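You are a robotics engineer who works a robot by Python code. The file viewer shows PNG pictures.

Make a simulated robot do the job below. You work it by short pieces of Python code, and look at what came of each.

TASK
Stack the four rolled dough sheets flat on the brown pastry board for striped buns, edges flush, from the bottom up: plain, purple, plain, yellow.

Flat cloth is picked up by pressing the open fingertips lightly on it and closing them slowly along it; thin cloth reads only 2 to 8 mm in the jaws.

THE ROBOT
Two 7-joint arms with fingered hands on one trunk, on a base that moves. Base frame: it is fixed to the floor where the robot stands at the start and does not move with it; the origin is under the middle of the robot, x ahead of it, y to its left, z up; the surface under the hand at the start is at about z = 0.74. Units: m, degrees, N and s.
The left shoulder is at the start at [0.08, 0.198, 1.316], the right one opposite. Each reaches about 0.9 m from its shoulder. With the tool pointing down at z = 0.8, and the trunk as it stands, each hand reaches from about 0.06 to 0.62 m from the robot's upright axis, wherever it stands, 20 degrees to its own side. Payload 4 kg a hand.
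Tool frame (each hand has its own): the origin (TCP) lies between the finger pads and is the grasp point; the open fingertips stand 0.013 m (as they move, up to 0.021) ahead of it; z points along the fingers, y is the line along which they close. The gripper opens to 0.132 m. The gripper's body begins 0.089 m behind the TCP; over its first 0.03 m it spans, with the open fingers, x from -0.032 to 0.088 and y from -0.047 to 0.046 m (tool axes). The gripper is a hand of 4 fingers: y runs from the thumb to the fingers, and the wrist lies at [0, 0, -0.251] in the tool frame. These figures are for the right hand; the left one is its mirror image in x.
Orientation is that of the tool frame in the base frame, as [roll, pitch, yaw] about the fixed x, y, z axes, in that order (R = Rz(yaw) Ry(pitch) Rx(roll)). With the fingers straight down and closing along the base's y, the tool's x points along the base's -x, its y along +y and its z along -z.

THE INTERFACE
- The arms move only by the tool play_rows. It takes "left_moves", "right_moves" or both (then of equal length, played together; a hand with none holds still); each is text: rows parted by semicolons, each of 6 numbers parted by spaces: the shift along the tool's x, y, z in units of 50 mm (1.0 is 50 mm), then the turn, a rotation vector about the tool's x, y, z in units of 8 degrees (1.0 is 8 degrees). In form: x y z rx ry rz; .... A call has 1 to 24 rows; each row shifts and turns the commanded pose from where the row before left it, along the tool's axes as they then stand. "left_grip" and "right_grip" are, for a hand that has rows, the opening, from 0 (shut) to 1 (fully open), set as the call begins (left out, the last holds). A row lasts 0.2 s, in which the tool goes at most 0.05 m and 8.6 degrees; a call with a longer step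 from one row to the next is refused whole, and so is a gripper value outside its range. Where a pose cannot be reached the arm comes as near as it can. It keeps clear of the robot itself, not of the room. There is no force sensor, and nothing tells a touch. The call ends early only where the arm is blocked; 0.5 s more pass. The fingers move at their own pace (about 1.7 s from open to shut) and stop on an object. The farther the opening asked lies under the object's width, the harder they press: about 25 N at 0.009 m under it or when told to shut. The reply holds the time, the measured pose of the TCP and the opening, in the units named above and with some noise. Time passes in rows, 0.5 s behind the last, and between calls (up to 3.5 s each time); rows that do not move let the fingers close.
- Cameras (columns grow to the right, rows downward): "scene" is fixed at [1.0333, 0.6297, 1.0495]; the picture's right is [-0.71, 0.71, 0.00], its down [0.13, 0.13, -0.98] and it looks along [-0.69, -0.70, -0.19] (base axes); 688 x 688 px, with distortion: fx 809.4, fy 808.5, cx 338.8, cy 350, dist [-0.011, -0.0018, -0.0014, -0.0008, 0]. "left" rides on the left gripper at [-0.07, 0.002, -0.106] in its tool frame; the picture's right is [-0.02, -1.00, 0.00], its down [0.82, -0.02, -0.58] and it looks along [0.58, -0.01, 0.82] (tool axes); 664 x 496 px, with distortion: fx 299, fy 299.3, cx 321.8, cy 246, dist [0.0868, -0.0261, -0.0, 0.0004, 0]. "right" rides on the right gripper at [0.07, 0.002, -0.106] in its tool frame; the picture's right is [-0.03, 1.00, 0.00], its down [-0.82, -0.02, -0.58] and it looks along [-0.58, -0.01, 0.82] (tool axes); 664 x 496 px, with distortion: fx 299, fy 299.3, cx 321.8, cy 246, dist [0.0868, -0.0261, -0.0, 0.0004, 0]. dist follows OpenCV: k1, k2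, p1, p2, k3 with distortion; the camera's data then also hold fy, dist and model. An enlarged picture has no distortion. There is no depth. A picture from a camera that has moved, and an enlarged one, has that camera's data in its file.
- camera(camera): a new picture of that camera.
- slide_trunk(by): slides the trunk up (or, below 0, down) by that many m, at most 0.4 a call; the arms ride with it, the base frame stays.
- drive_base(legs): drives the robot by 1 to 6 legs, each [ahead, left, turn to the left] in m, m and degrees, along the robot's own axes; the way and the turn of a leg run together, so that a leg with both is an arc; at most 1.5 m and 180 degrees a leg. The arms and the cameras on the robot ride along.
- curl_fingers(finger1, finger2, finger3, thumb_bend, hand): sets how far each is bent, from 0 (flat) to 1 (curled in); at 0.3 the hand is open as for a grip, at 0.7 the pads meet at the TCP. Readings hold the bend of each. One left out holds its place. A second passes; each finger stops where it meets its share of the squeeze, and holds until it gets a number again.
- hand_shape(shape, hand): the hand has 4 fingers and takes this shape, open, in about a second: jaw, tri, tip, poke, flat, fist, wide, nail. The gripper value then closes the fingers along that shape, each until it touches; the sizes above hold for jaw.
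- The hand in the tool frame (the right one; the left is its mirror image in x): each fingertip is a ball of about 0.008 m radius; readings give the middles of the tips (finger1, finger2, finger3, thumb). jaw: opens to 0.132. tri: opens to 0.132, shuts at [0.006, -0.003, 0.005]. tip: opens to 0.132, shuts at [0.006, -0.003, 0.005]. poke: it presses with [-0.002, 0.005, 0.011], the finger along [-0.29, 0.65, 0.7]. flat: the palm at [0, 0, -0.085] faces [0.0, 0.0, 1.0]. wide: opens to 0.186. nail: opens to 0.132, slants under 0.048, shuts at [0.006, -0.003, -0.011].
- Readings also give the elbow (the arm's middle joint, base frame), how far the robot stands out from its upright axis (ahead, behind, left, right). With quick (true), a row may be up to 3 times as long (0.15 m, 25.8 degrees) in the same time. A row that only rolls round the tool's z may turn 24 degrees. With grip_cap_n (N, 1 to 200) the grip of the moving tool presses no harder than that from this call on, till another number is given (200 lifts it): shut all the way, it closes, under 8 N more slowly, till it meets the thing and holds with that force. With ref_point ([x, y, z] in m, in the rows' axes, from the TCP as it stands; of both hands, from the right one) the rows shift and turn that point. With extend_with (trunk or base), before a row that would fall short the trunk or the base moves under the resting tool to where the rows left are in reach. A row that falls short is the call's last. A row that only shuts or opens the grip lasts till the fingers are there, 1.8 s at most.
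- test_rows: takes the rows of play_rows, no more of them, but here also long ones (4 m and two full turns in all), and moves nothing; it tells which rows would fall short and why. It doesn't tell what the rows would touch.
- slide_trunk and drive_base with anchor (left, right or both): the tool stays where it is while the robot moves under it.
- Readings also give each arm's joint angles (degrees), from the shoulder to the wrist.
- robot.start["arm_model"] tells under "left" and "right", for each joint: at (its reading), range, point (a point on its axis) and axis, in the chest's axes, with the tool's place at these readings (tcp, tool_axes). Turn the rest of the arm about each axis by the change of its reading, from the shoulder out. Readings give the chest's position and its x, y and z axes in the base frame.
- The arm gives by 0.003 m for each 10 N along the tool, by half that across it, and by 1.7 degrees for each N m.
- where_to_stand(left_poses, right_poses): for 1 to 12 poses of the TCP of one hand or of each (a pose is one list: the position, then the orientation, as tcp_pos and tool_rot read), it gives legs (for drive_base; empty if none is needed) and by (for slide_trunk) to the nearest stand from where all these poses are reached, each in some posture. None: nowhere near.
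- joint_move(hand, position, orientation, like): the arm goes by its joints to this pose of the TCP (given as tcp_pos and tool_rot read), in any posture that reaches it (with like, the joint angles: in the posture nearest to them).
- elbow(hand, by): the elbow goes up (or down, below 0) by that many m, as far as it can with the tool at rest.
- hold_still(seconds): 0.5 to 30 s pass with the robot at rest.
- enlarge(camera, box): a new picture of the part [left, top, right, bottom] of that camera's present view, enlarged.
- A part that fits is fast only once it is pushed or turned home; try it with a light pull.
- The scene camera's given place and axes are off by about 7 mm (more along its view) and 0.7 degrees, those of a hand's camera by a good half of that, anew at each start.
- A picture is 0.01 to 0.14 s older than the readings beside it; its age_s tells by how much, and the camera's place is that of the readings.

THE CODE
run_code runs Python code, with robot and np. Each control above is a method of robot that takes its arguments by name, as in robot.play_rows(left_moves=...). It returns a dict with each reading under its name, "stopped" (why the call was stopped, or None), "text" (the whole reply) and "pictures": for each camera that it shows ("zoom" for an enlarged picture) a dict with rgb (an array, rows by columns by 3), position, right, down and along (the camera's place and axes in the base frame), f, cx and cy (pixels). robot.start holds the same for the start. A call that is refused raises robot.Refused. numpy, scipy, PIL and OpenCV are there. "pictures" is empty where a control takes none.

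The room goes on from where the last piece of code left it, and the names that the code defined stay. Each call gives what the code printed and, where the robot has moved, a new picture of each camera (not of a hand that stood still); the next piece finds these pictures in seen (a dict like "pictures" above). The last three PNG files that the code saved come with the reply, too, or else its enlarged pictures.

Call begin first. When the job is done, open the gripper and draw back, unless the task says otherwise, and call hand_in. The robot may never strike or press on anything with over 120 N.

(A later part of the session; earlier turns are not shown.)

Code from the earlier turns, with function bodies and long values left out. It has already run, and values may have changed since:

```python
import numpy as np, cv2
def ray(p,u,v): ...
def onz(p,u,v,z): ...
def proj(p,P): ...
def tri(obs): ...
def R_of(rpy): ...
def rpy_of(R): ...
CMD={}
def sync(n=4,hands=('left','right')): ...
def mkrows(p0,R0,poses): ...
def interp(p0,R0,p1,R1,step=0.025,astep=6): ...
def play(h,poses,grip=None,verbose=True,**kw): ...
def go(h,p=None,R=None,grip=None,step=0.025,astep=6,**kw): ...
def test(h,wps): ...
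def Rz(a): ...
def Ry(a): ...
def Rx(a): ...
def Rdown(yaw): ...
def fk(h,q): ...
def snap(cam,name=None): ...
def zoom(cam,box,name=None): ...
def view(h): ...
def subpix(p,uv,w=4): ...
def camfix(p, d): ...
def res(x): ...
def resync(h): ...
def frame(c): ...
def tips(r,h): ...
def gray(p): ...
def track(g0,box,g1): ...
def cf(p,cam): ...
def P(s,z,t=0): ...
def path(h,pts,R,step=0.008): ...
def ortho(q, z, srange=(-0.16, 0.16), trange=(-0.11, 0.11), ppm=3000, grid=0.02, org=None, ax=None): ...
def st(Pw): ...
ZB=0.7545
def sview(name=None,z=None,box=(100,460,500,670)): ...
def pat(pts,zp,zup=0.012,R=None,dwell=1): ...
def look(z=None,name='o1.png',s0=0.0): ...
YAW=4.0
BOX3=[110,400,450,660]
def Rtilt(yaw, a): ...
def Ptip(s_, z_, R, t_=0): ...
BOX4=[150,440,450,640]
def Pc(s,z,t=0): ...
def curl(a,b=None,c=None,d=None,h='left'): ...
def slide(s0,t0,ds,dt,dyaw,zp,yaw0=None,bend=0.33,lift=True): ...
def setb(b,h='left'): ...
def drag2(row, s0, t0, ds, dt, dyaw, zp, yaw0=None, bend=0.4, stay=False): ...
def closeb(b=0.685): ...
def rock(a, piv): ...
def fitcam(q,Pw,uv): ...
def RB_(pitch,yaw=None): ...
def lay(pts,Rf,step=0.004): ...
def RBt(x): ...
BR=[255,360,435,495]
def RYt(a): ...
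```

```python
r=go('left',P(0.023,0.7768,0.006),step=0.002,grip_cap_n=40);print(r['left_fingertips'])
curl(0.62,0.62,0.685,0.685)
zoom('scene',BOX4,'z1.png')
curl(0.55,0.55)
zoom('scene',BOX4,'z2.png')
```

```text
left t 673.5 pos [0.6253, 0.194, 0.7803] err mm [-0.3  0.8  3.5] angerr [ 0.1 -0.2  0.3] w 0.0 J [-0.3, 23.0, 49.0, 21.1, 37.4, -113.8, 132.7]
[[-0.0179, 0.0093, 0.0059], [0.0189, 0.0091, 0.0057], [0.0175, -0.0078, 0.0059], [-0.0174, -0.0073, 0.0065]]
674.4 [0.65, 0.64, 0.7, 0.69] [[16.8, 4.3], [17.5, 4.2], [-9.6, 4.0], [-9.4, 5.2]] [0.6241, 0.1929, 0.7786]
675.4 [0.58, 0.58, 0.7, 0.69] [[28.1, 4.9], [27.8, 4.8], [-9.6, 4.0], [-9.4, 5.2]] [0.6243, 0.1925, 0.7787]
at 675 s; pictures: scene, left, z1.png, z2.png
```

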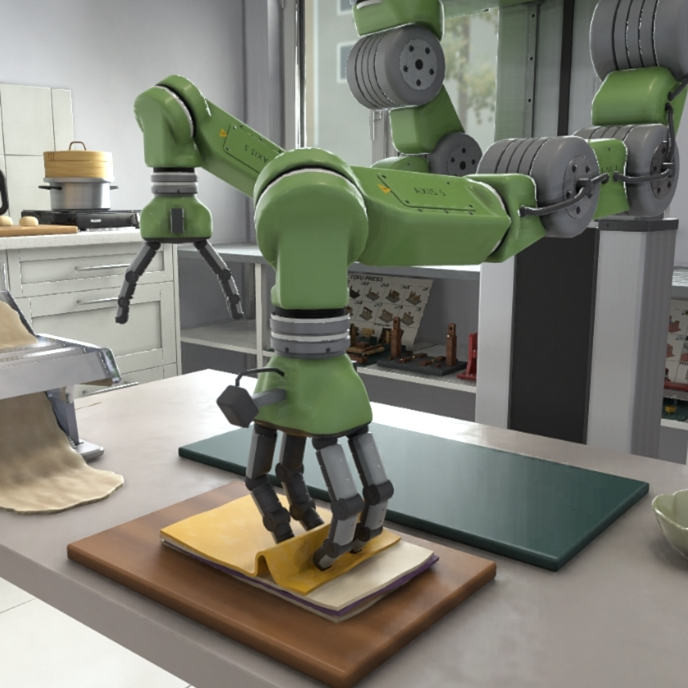

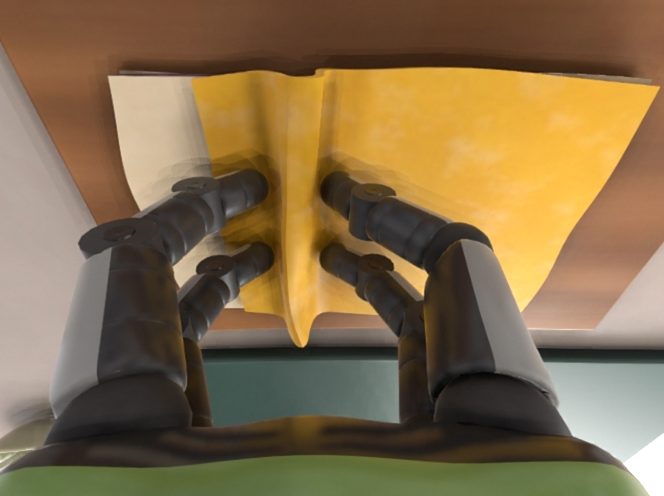

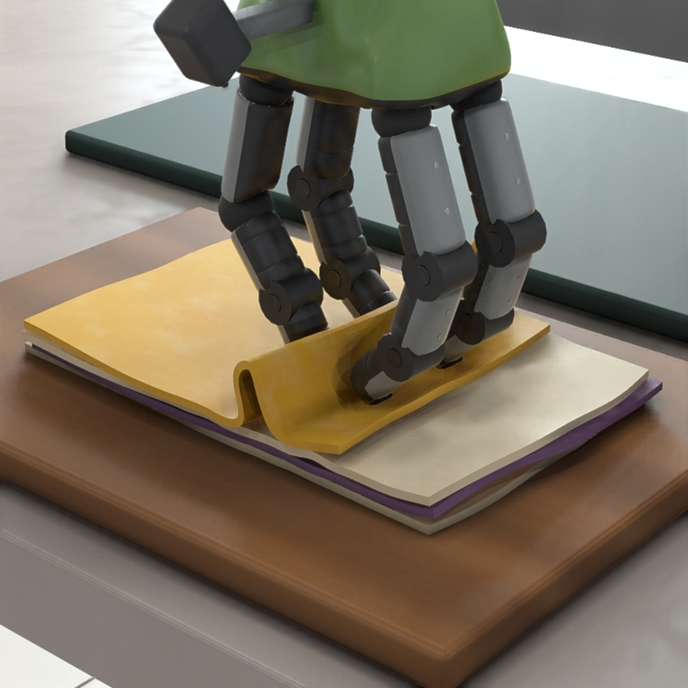

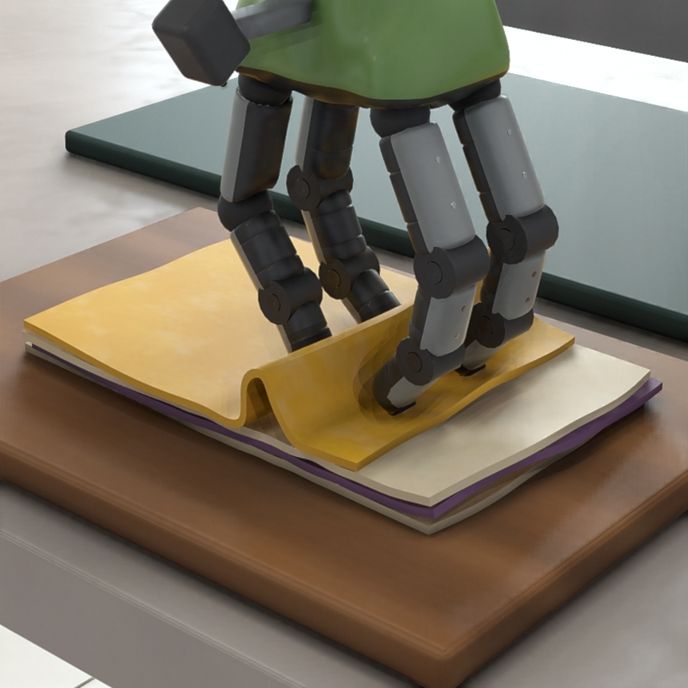

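```python
curl(0.49,0.49)
curl(0.435,0.435)
zoom('scene',BOX4,'z1.png')
r=go('left',CMD['left'][0]+[0,0,0.045],step=0.005)
zl=look(z=ZB+0.012)
b=sview('o2.png',z=ZB+0.012,box=(90,460,490,670))
```

```text
676.3 [0.51, 0.51, 0.7, 0.69] [[39.3, 5.2], [38.5, 4.8], [-9.6, 4.0], [-9.4, 5.2]] [0.6242, 0.1927, 0.7787]
677.4 [0.45, 0.45, 0.7, 0.69] [[49.1, 5.0], [50.1, 5.3], [-9.6, 4.0], [-9.4, 5.2]] [0.6242, 0.1928, 0.7786]
left t 679.8 pos [0.6252, 0.1955, 0.8194] err mm [-0.4  2.3 -2.4] angerr [ 0.  -0.1  0.4] w 0.0481 J [-0.3, 21.9, 55.8, 20.7, 41.8, -121.6, 137.2]
left t 680.9 pos [0.6262, 0.171, 0.863] err mm [-1.   0.8 -2. ] angerr [0.2 0.1 0.6] w 0.1071 J [-2.9, 23.9, 61.3, 16.6, 45.2, -127.2, 142.6]
at 681 s; pictures: scene, left, z1.png, o1.png, o2.png
```

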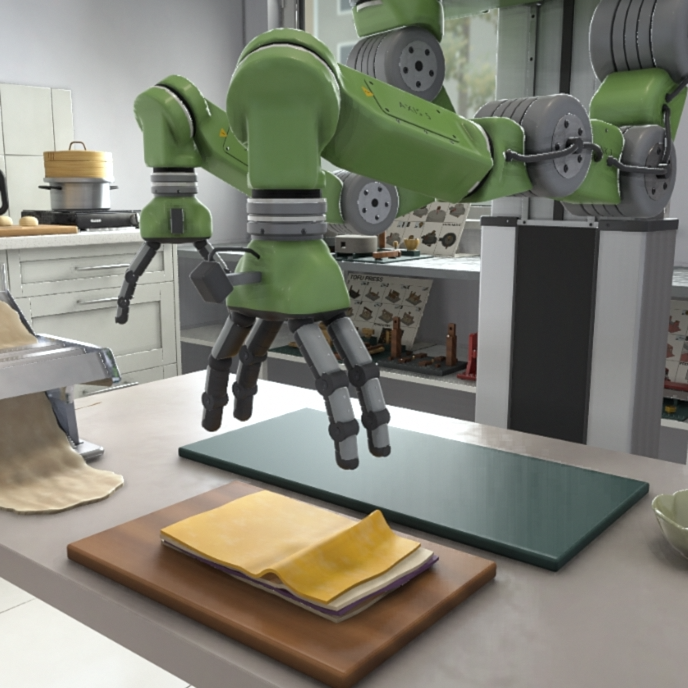

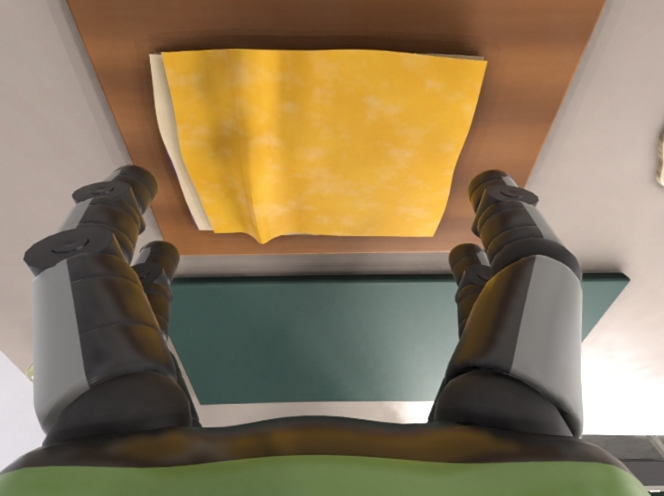

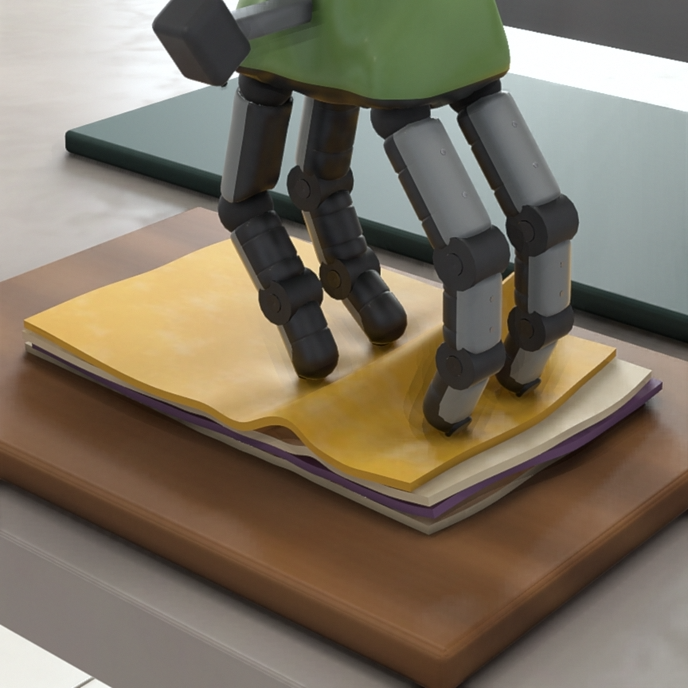

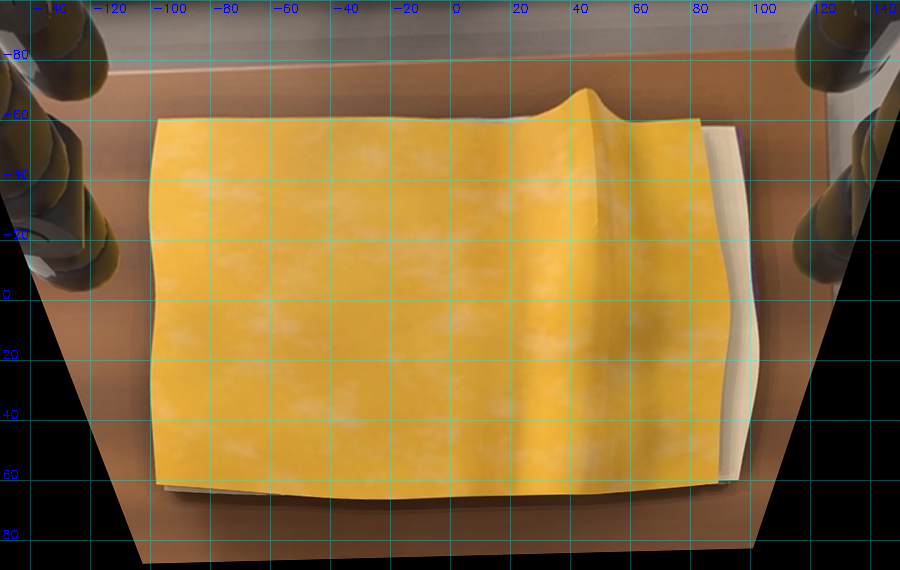

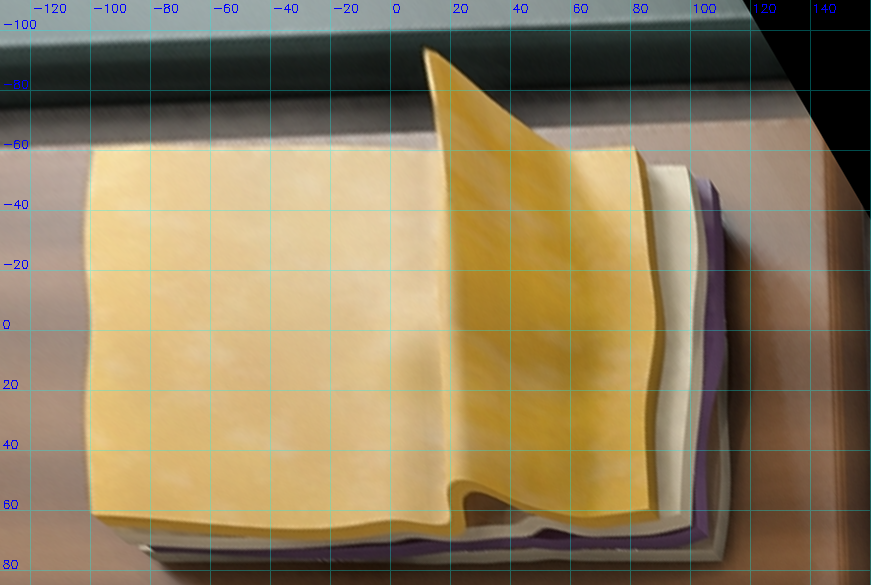

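```python
go('left',Pc(0.034,0.82,-0.036),Rdown(YAW),step=0.02,verbose=False)
closeb(0.695)
pat([(0.036,-0.034)],0.7790,zup=0.026)
pat([(0.034,0.0),(0.031,0.038)],0.7780,zup=0.018)
zl=look(z=ZB+0.012)
b=sview('o2.png',z=ZB+0.012,box=(90,460,490,670))
```

```text
[0.69, 0.69, 0.69, 0.69] [[9.4, 5.4], [9.9, 6.0], [-10.8, 4.6], [-9.9, 4.9]]
left t 687.4 pos [0.5853, 0.2048, 0.8058] err mm [-0.5  1.4  0.8] angerr [0.1 0.  0.5] w 0.0045 J [0.8, 8.4, 66.5, 24.6, 42.9, -123.5, 136.7]
left t 691.8 pos [0.6567, 0.2044, 0.7959] err mm [-1.3  0.9 -0.1] angerr [0.2 0.1 0.6] w 0.0044 J [0.7, 35.4, 41.1, 14.8, 36.1, -111.3, 130.0]
left t 693.2 pos [0.6269, 0.1715, 0.8649] err mm [-0.3  1.3 -0.1] angerr [0.2 0.  0.5] w 0.1165 J [-2.7, 24.2, 63.1, 14.1, 44.7, -126.4, 142.0]
at 693 s; pictures: scene, o1.png, o2.png
```

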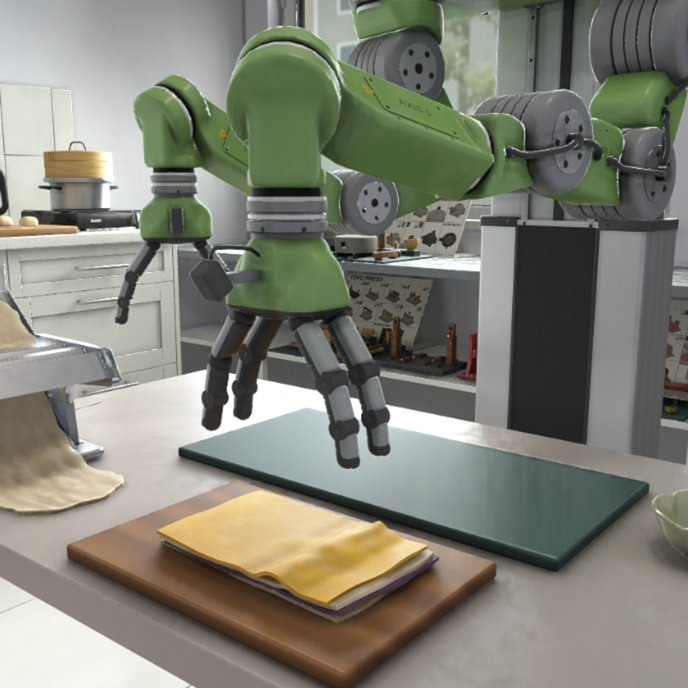

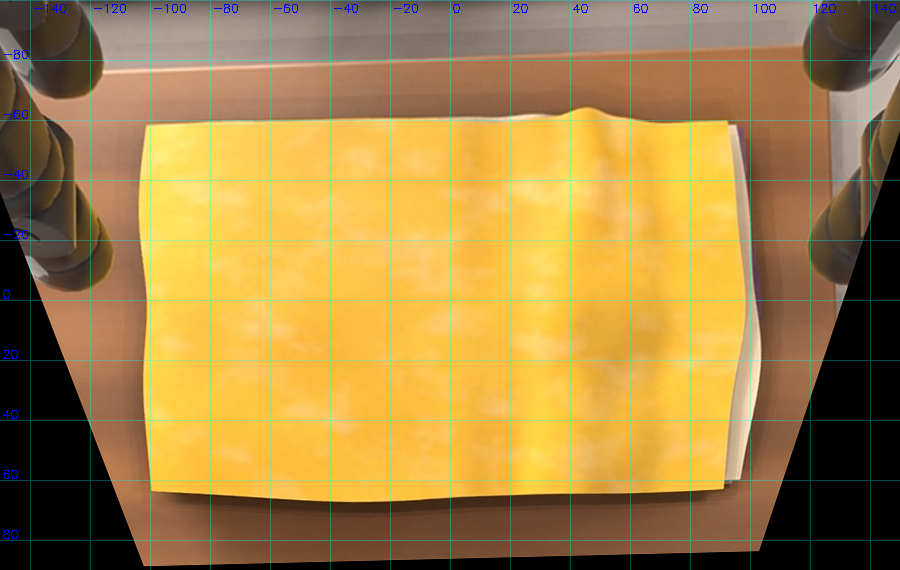

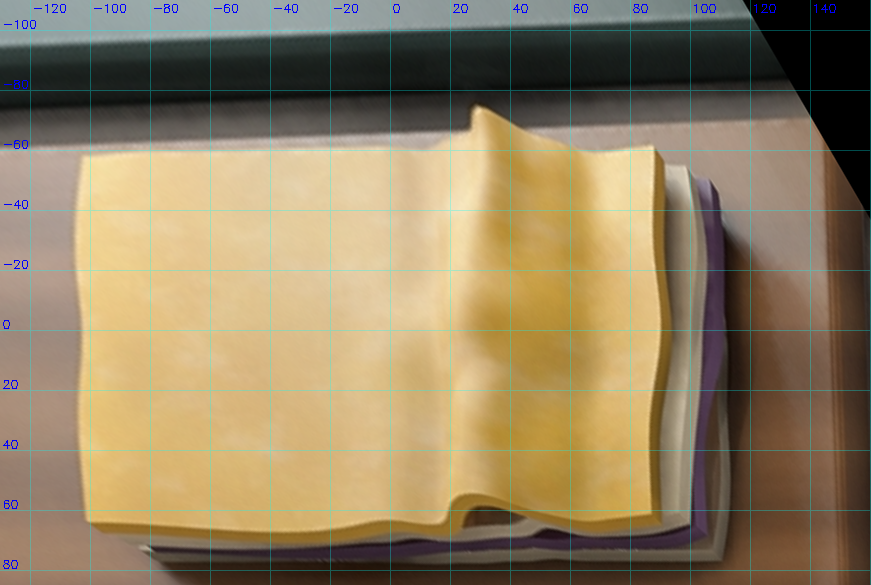

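```python
go('left',Pc(0.034,0.81,-0.04),Rdown(YAW+4),step=0.02,verbose=False)
closeb(0.695)
pat([(0.0345,-0.040),(0.034,-0.028),(0.032,-0.014),(0.029,0.016),(0.027,0.029),(0.026,0.041),(0.031,0.041),(0.036,0.020)],0.7768,zup=0.012,R=Rdown(YAW+4))
pat([(0.078,0.036),(0.080,0.0),(0.078,-0.036)],0.7772,zup=0.012)
zl=look(z=ZB+0.012)
b=sview('o2.png',z=ZB+0.012,box=(90,460,490,670))
zoom('scene',BOX4,'z1.png')
```

```text
[0.69, 0.69, 0.69, 0.68] [[10.3, 3.9], [9.4, 4.7], [-10.6, 5.1], [-9.9, 4.3]]
left t 713.6 pos [0.6392, 0.2089, 0.7885] err mm [-0.5  1.7 -0.3] angerr [-0.1 -0.   0.1] w 0.0048 J [1.1, 27.7, 49.4, 15.4, 37.0, -112.9, 134.0]
left t 720.7 pos [0.5781, 0.2446, 0.7885] err mm [-2.8 -0.6 -0.7] angerr [-0.1 -0.2  0.4] w 0.0049 J [5.6, 6.6, 67.6, 23.3, 41.1, -120.1, 129.8]
left t 722.3 pos [0.6256, 0.1716, 0.8655] err mm [-1.6  1.4  0.5] angerr [ 0.  -0.1  0.4] w 0.1312 J [-2.7, 24.1, 64.0, 13.7, 45.1, -126.9, 142.2]
at 722 s; pictures: scene, o1.png, o2.png, z1.png
```

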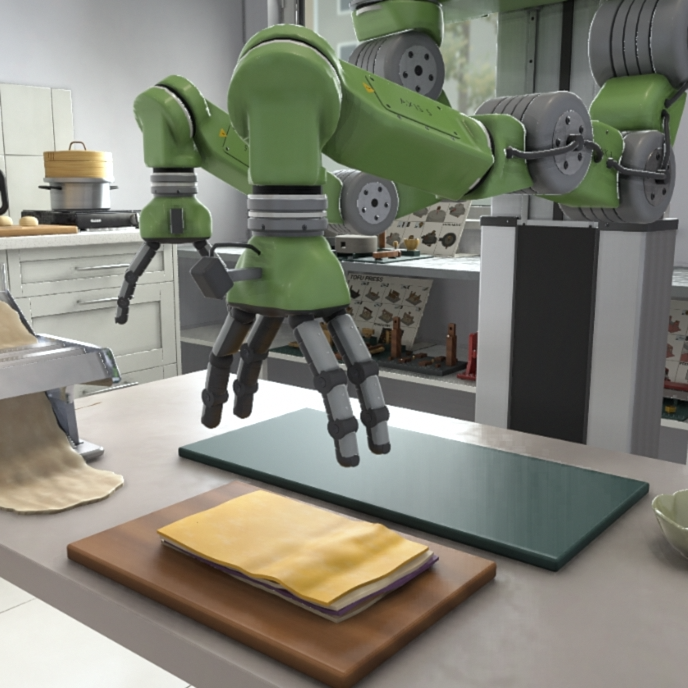

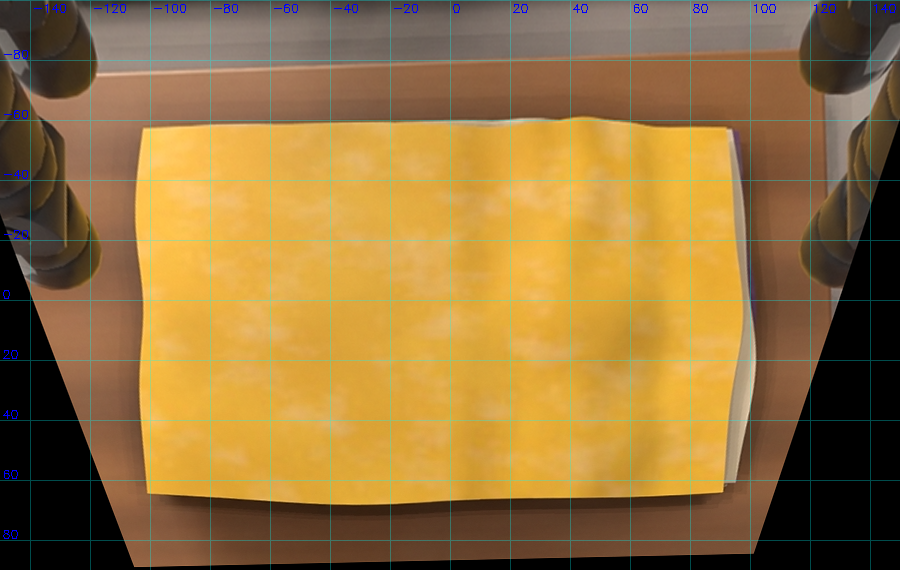

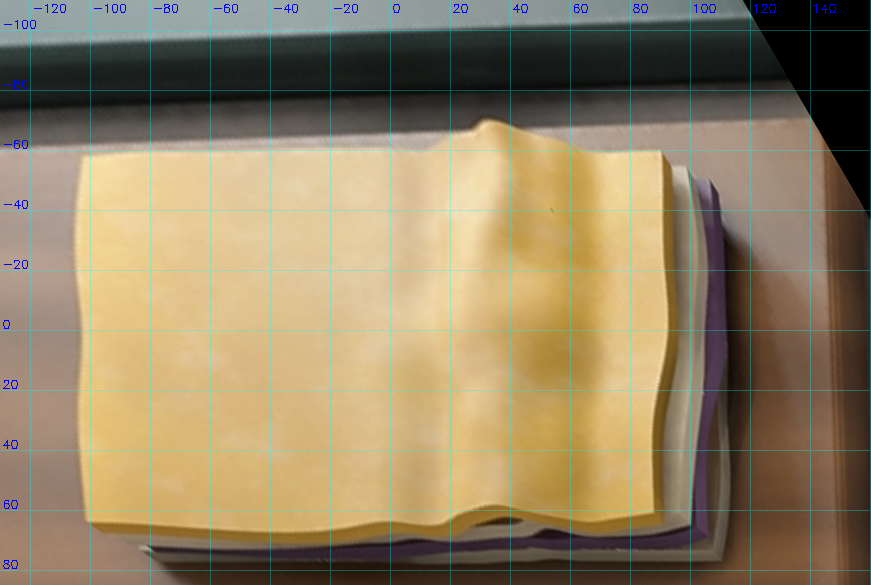

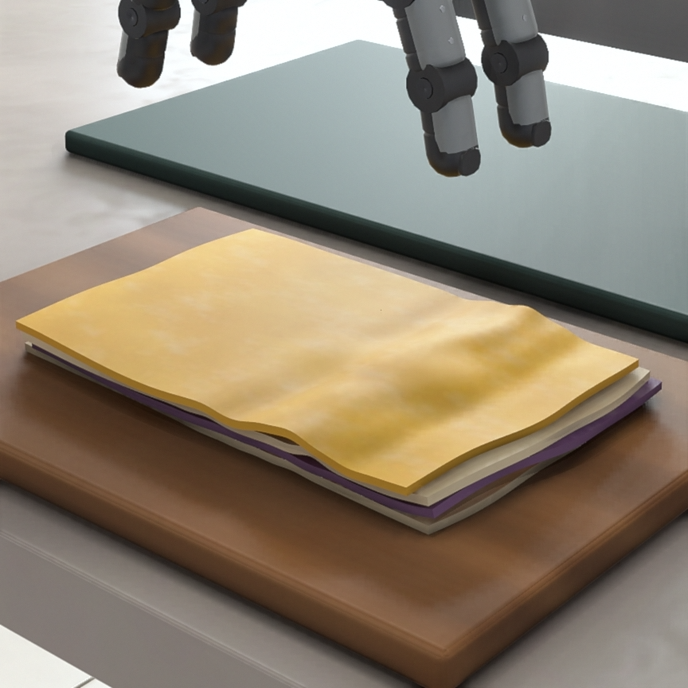

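```python
look(z=ZB+0.012)
sview('o2.png',z=ZB+0.012,box=(90,460,490,670))
zoom('scene',BOX4,'z.png')
```

```text
left t 722.6 pos [0.6254, 0.1717, 0.8656] err mm [-1.8  1.5  0.6] angerr [0.1 0.1 0.4] w 0.1312 J [-2.8, 24.1, 64.0, 13.6, 45.1, -127.0, 142.2]
at 723 s; pictures: scene, o1.png, o2.png, z.png
```

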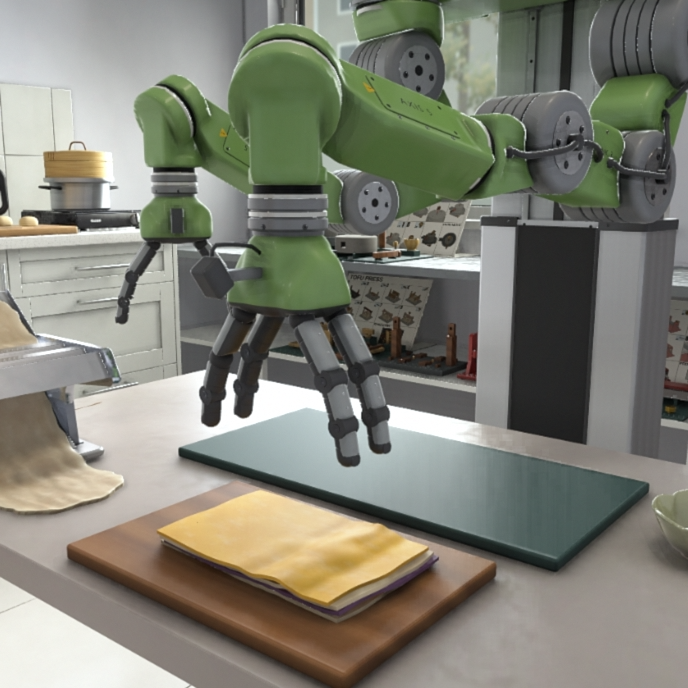

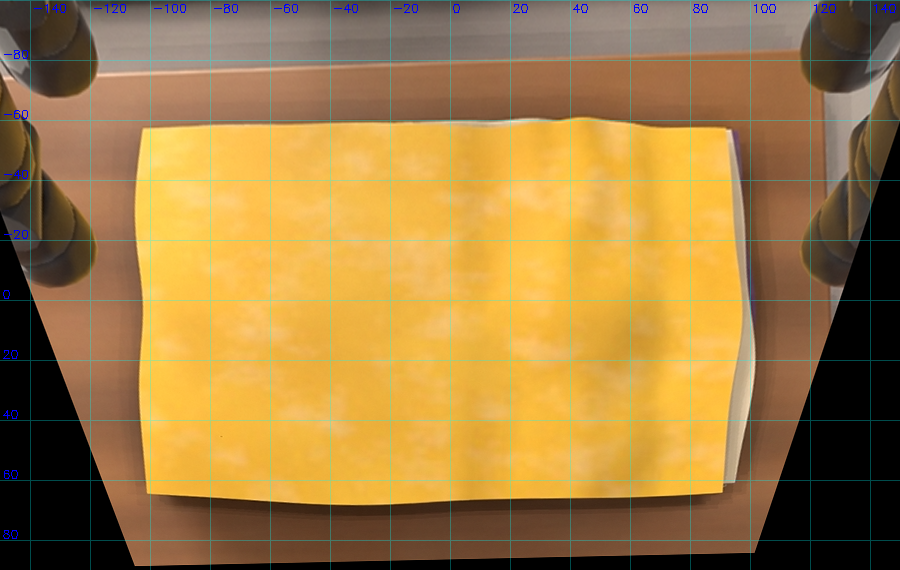

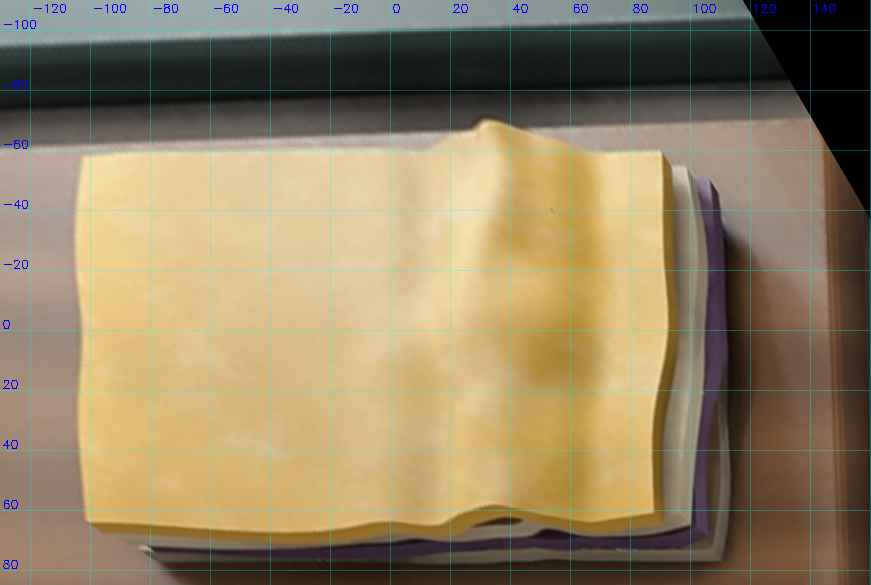

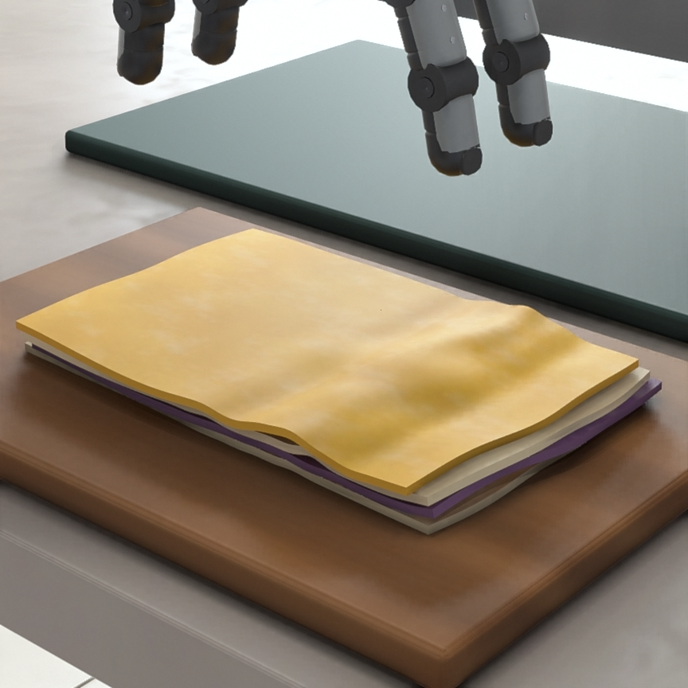

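```python
drag2(-1, 0.072, 0.0, +0.0075, -0.002, 0, zp=0.7765, stay=True)
zoom('scene',BOX4,'z.png')
zoom('right',BR,'zr.png')
```

```text
[0.13, 0.14, 0.4, 0.37] [[90.8, -3.0], [90.2, -3.2], [-58.4, 5.8], [-55.2, 4.9]]
left t 731.7 pos [0.6103, 0.2991, 0.7763] err mm [-2.9  0.  -0.2] angerr [-0.3 -0.   0.3] w 0.1312 J [11.1, 21.6, 52.9, 18.7, 38.0, -114.0, 120.8]
[[-0.0186, 0.0908, -0.003], [0.0172, 0.0902, -0.0032], [0.0186, -0.0584, 0.0058], [-0.018, -0.0552, 0.0049]]
left t 733.2 pos [0.6121, 0.3057, 0.7772] err mm [ 1.4 -0.7  0.7] angerr [-0.5 -0.1  0.4] w 0.1328 J [11.8, 21.4, 53.1, 18.8, 38.1, -114.0, 120.2]
[[-0.0186, 0.0908, -0.003], [0.0172, 0.0902, -0.0032], [0.0179, -0.0607, 0.0047], [-0.0179, -0.0575, 0.0046]]
at 733 s; pictures: scene, left, z.png, zr.png
```

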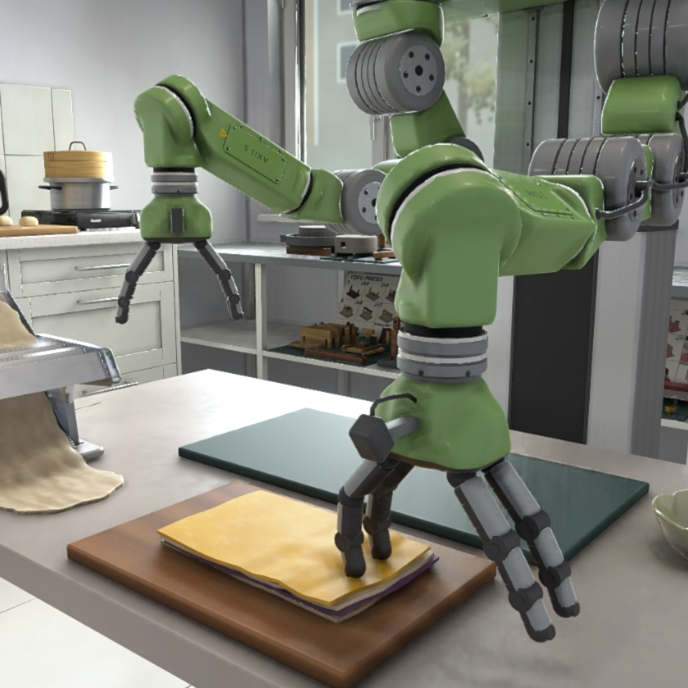

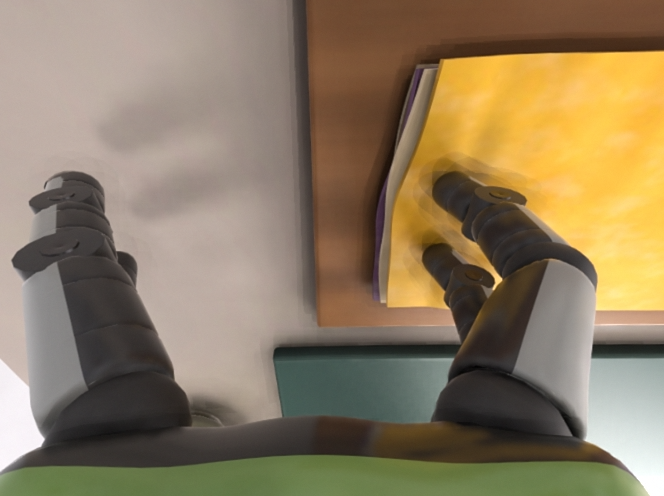

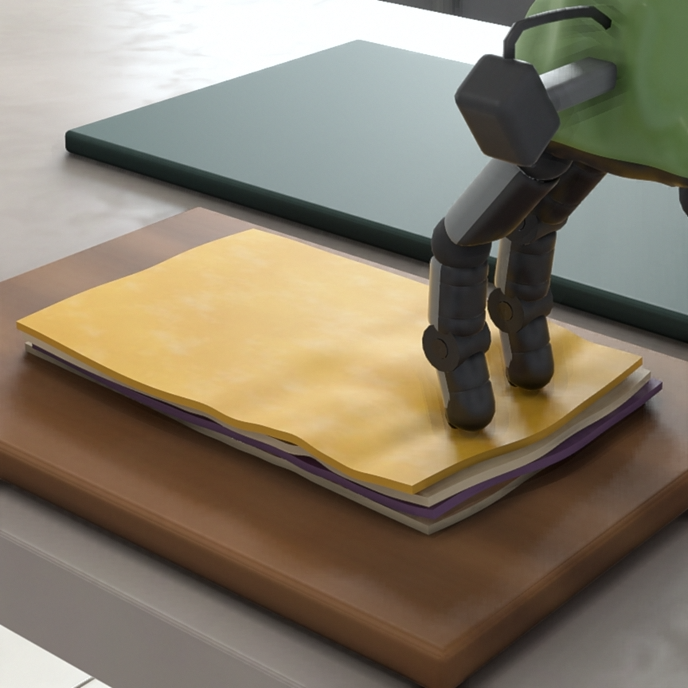

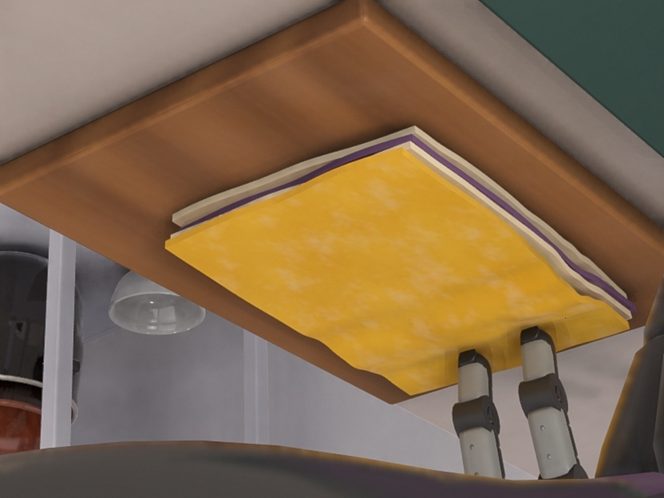

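```python
p0,R0=CMD['left']
d=Pc(0.0035,0.77,-0.002)-Pc(0,0.77,0)
r=go('left',p0+d,R0,step=0.001);print(r['left_fingertips'])
zoom('scene',BOX4,'z.png')
zoom('right',BR,'zr.png')
```

```text
left t 734.6 pos [0.6099, 0.3084, 0.7771] err mm [ 1.5 -1.4  0.6] angerr [-0.6 -0.2  0.4] w 0.1336 J [12.2, 21.0, 51.9, 21.3, 38.9, -115.3, 120.6]
[[-0.0186, 0.0908, -0.003], [0.0172, 0.0902, -0.0032], [0.0179, -0.0607, 0.0047], [-0.0179, -0.0575, 0.0046]]
at 735 s; pictures: scene, z.png, zr.png
```

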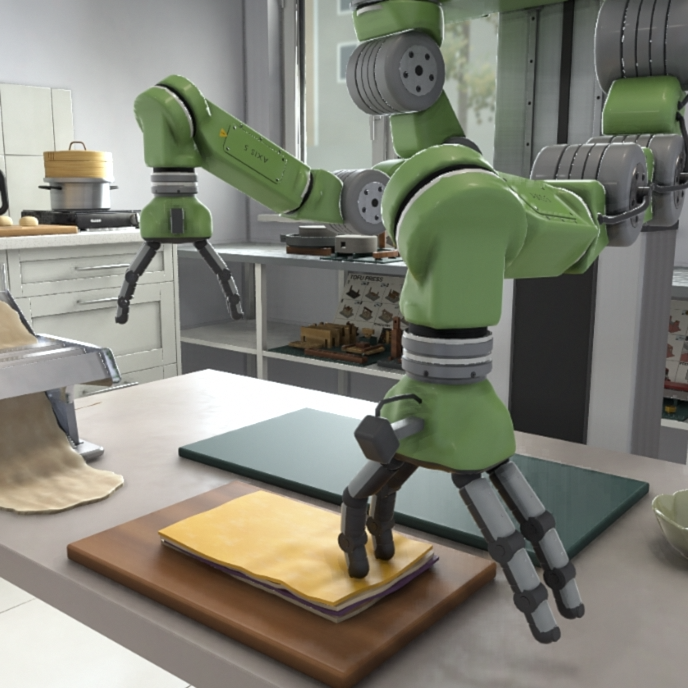

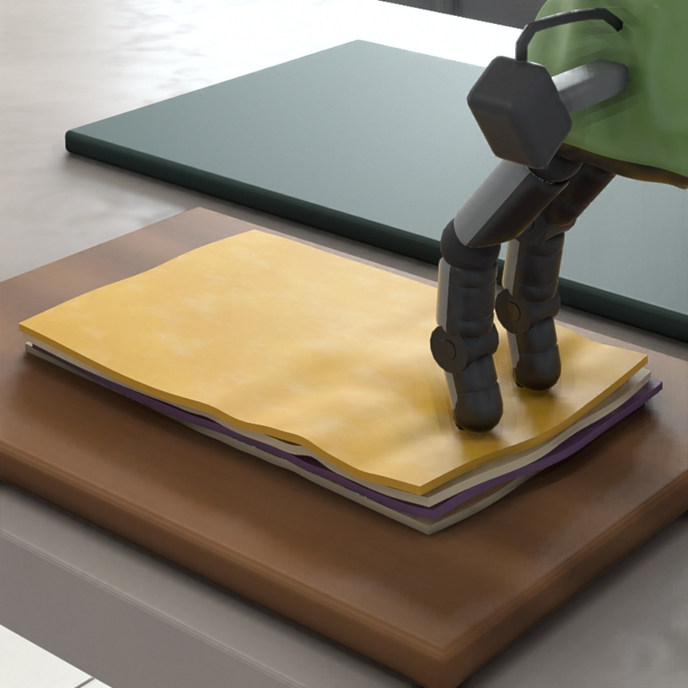

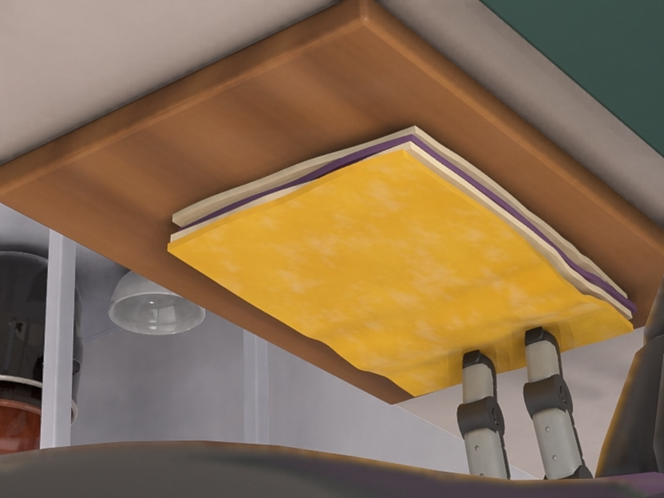

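```python
p0,R0=CMD['left']
d=Pc(0.002,0.77,-0.001)-Pc(0,0.77,0)
r=go('left',p0+d,R0,step=0.001);print(r['left_fingertips'])
zoom('scene',BOX4,'z0.png')
# relax the fingers' give, then lift
go('left',CMD['left'][0]+[0,0,0.008]-(Pc(0.002,0.77,0)-Pc(0,0.77,0)),step=0.003,verbose=False)
go('left',CMD['left'][0]+[0,0,0.03],step=0.01,verbose=False)
look(z=ZB+0.012)
zoom('scene',BOX4,'z.png')
zoom('right',BR,'zr.png')
```

```text
left t 735.6 pos [0.6086, 0.3104, 0.7772] err mm [ 1.3 -1.3  0.7] angerr [-0.5 -0.2  0.5] w 0.1334 J [12.4, 20.4, 52.5, 21.5, 39.0, -115.5, 120.5]
[[-0.0186, 0.0908, -0.003], [0.0172, 0.0902, -0.0032], [0.0179, -0.0607, 0.0047], [-0.0179, -0.0575, 0.0046]]
left t 739.7 pos [0.6278, 0.1678, 0.8641] err mm [ 0.6 -2.4 -0.9] angerr [-0.   0.   0.5] w 0.1317 J [-3.1, 24.9, 63.5, 12.8, 44.4, -126.0, 142.0]
at 740 s; pictures: scene, left, o1.png, z.png, zr.png
```

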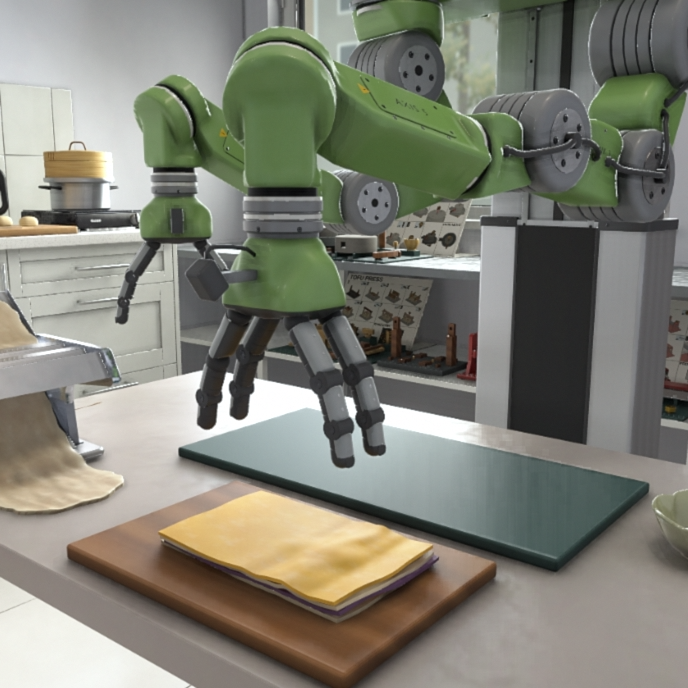

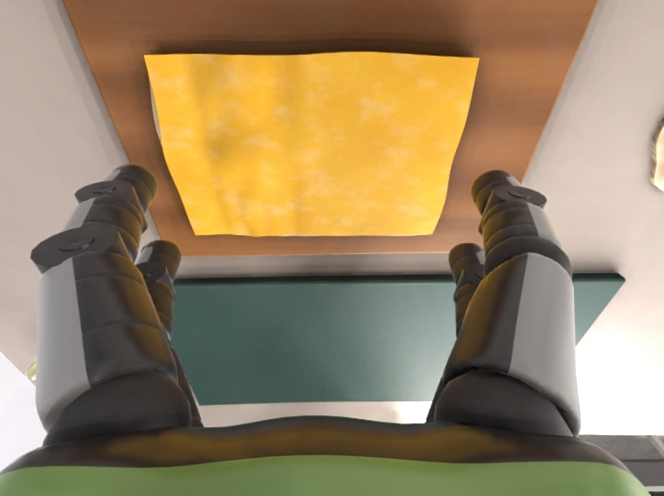

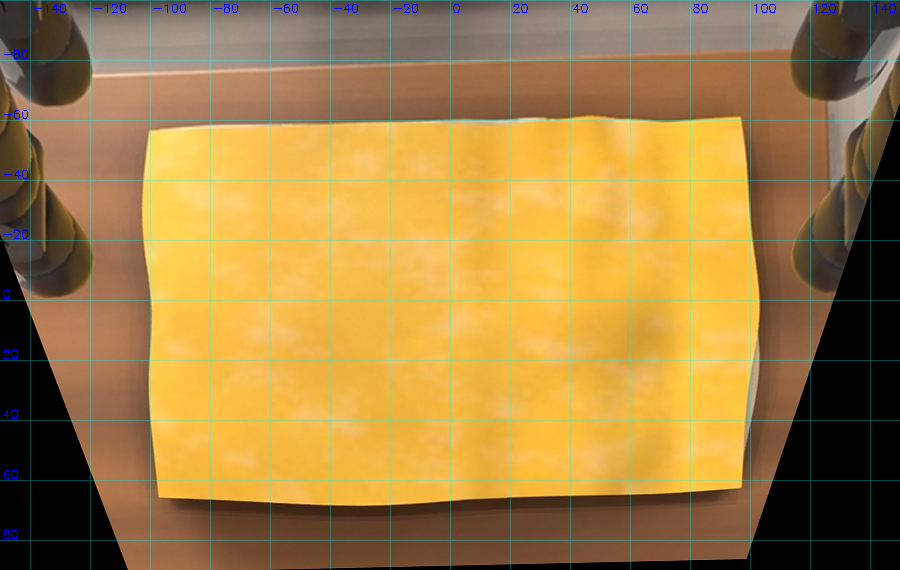

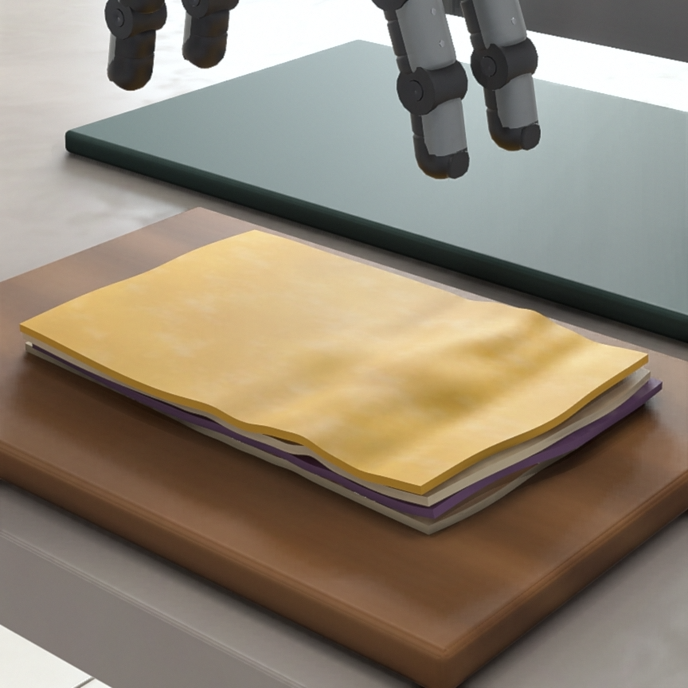

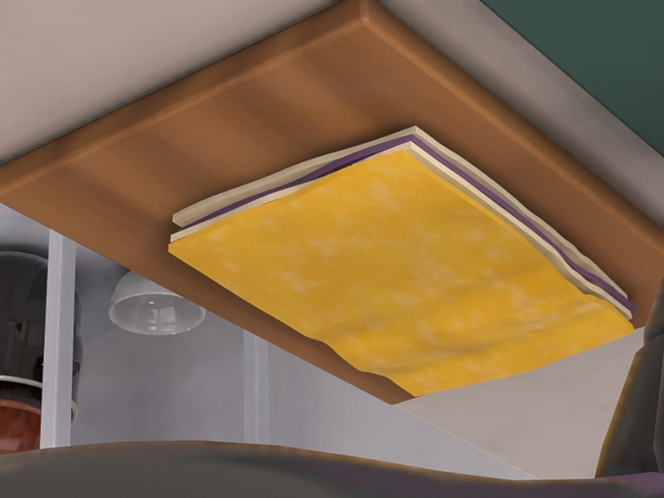

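```python
go('left',Pc(0.084,0.82,0.0),Rdown(YAW),step=0.02,verbose=False)
closeb(0.695)
r=pat([(0.086,0.002),(0.086,0.018),(0.086,-0.014)],0.7785,zup=0.014)
go('left',CMD['left'][0]+[0,0,0.03],step=0.01,verbose=False)
look(z=ZB+0.012)
zoom('scene',BOX4,'z.png')
zoom('right',BR,'zr.png')
```

```text
[0.69, 0.69, 0.69, 0.68] [[9.8, 5.2], [9.5, 5.0], [-9.9, 6.1], [-9.5, 4.8]]
left t 750.0 pos [0.6001, 0.2543, 0.7911] err mm [-2.2 -0.4 -1.4] angerr [ 0.  -0.1  0.5] w 0.0047 J [6.3, 14.5, 61.5, 20.2, 39.9, -118.3, 128.1]
left t 752.8 pos [0.6263, 0.1699, 0.8634] err mm [-0.9 -0.3 -1.6] angerr [-0.   0.   0.5] w 0.1307 J [-2.9, 24.3, 64.2, 12.7, 44.5, -126.1, 141.8]
at 753 s; pictures: scene, o1.png, z.png, zr.png
```

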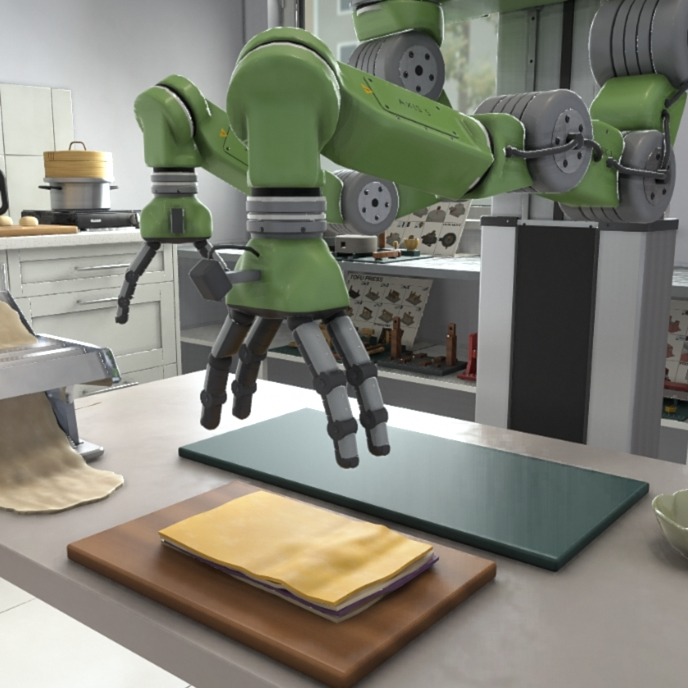

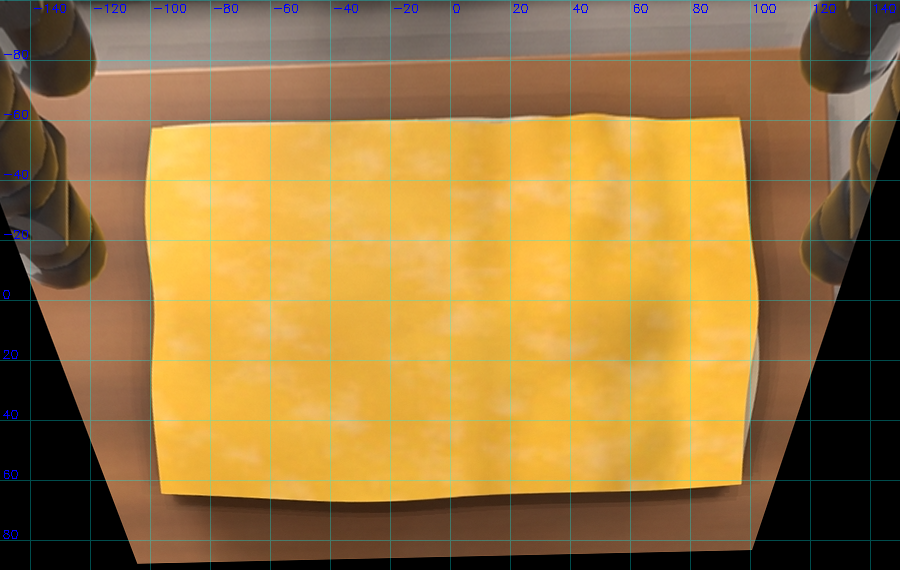

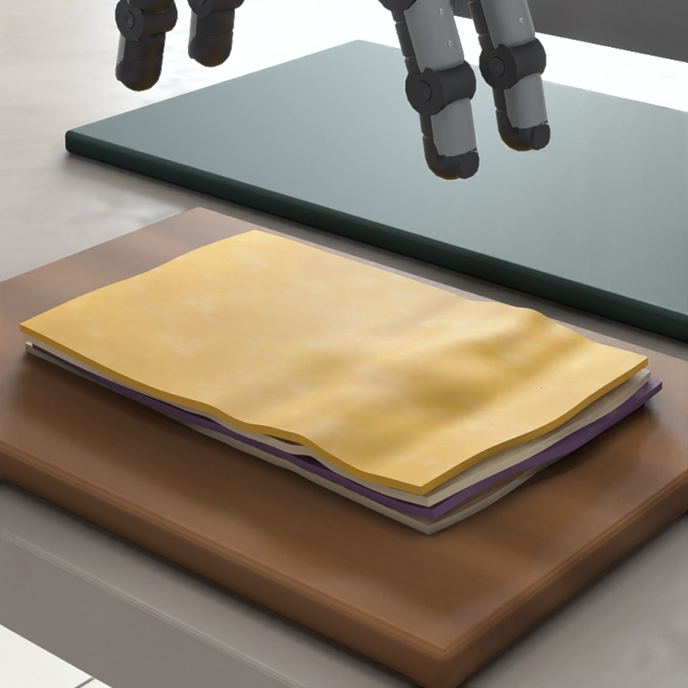

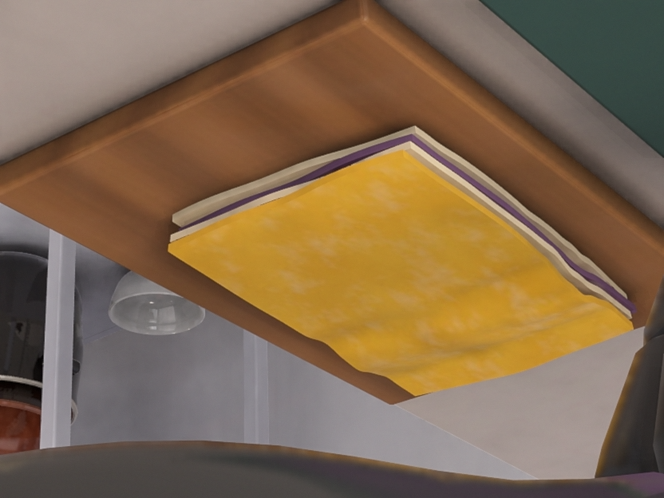

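```python
r=robot.slide_trunk(by=0.08); print(r['stopped'])
resync('left'); resync('right')
print(CMD['left'][0],CMD['right'][0])
r=go('left',np.array([0.50,0.33,0.96]),Rdown(YAW),step=0.02,grip=1.0)
print(r['stopped'])
r=robot.hold_still(seconds=3)
print(r['text'][:900])
zoom('scene',BOX4,'z.png')
zoom('scene',[130,480,260,610],'z1.png')
zoom('scene',[300,510,450,660],'z2.png')
```

```text
None
[0.6256 0.1706 0.9438] [ 0.4295 -0.2673  0.9699]
left t 757.9 pos [0.5004, 0.3304, 0.961] err mm [0.4 0.4 1. ] angerr [ 0.3  0.  -0.1] w 0.1313 J [17.5, -10.6, 90.1, 32.0, 57.5, -144.9, 134.1]
None
t: 760.9
left_tcp_pos: [0.5004, 0.3302, 0.961]
left_tool_rot: [179.7, -0.1, -176.1]
left_grip_width: 0.1313
left_shape: jaw
left_bend: [0.3, 0.3, 0.3, 0.3]
left_fingertips: [[-0.0187, 0.074, 0.0051], [0.0181, 0.0744, 0.0052], [0.0176, -0.0744, 0.0043], [-0.0181, -0.0739, 0.0051]]
left_joint angles: [17.4, -10.5, 90.2, 31.8, 57.5, -145.0, 134.2]
left_elbow: [0.2121, 0.2392, 1.1334]
right_tcp_pos: [0.4294, -0.2687, 0.9692]
right_tool_rot: [179.9, 0.0, -122.2]
right_grip_width: 0.1319
right_shape: jaw
right_bend: [0.3, 0.3, 0.3, 0.3]
right_fingertips: [[0.0184, 0.0744, 0.0053], [-0.0184, 0.0741, 0.0047], [-0.0183, -0.0739, 0.0055], [0.0176, -0.0746, 0.0055]]
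right_joint angles: [11.5, -34.7, 96.4, 56.6, 104.8, 165.0, -54.5]
right_elbow: [0.1463, -0.2103, 1.1096]
trunk travel left (down, up): [-0.71, 0.13]
robot x, y, heading: [-0.0022, -0.0015, 0.2]
stands out: [0.595, 0.275, 0.416, 0.352]
at 761 s; pictures: scene, right, left, z.png, z1.png, z2.png
```

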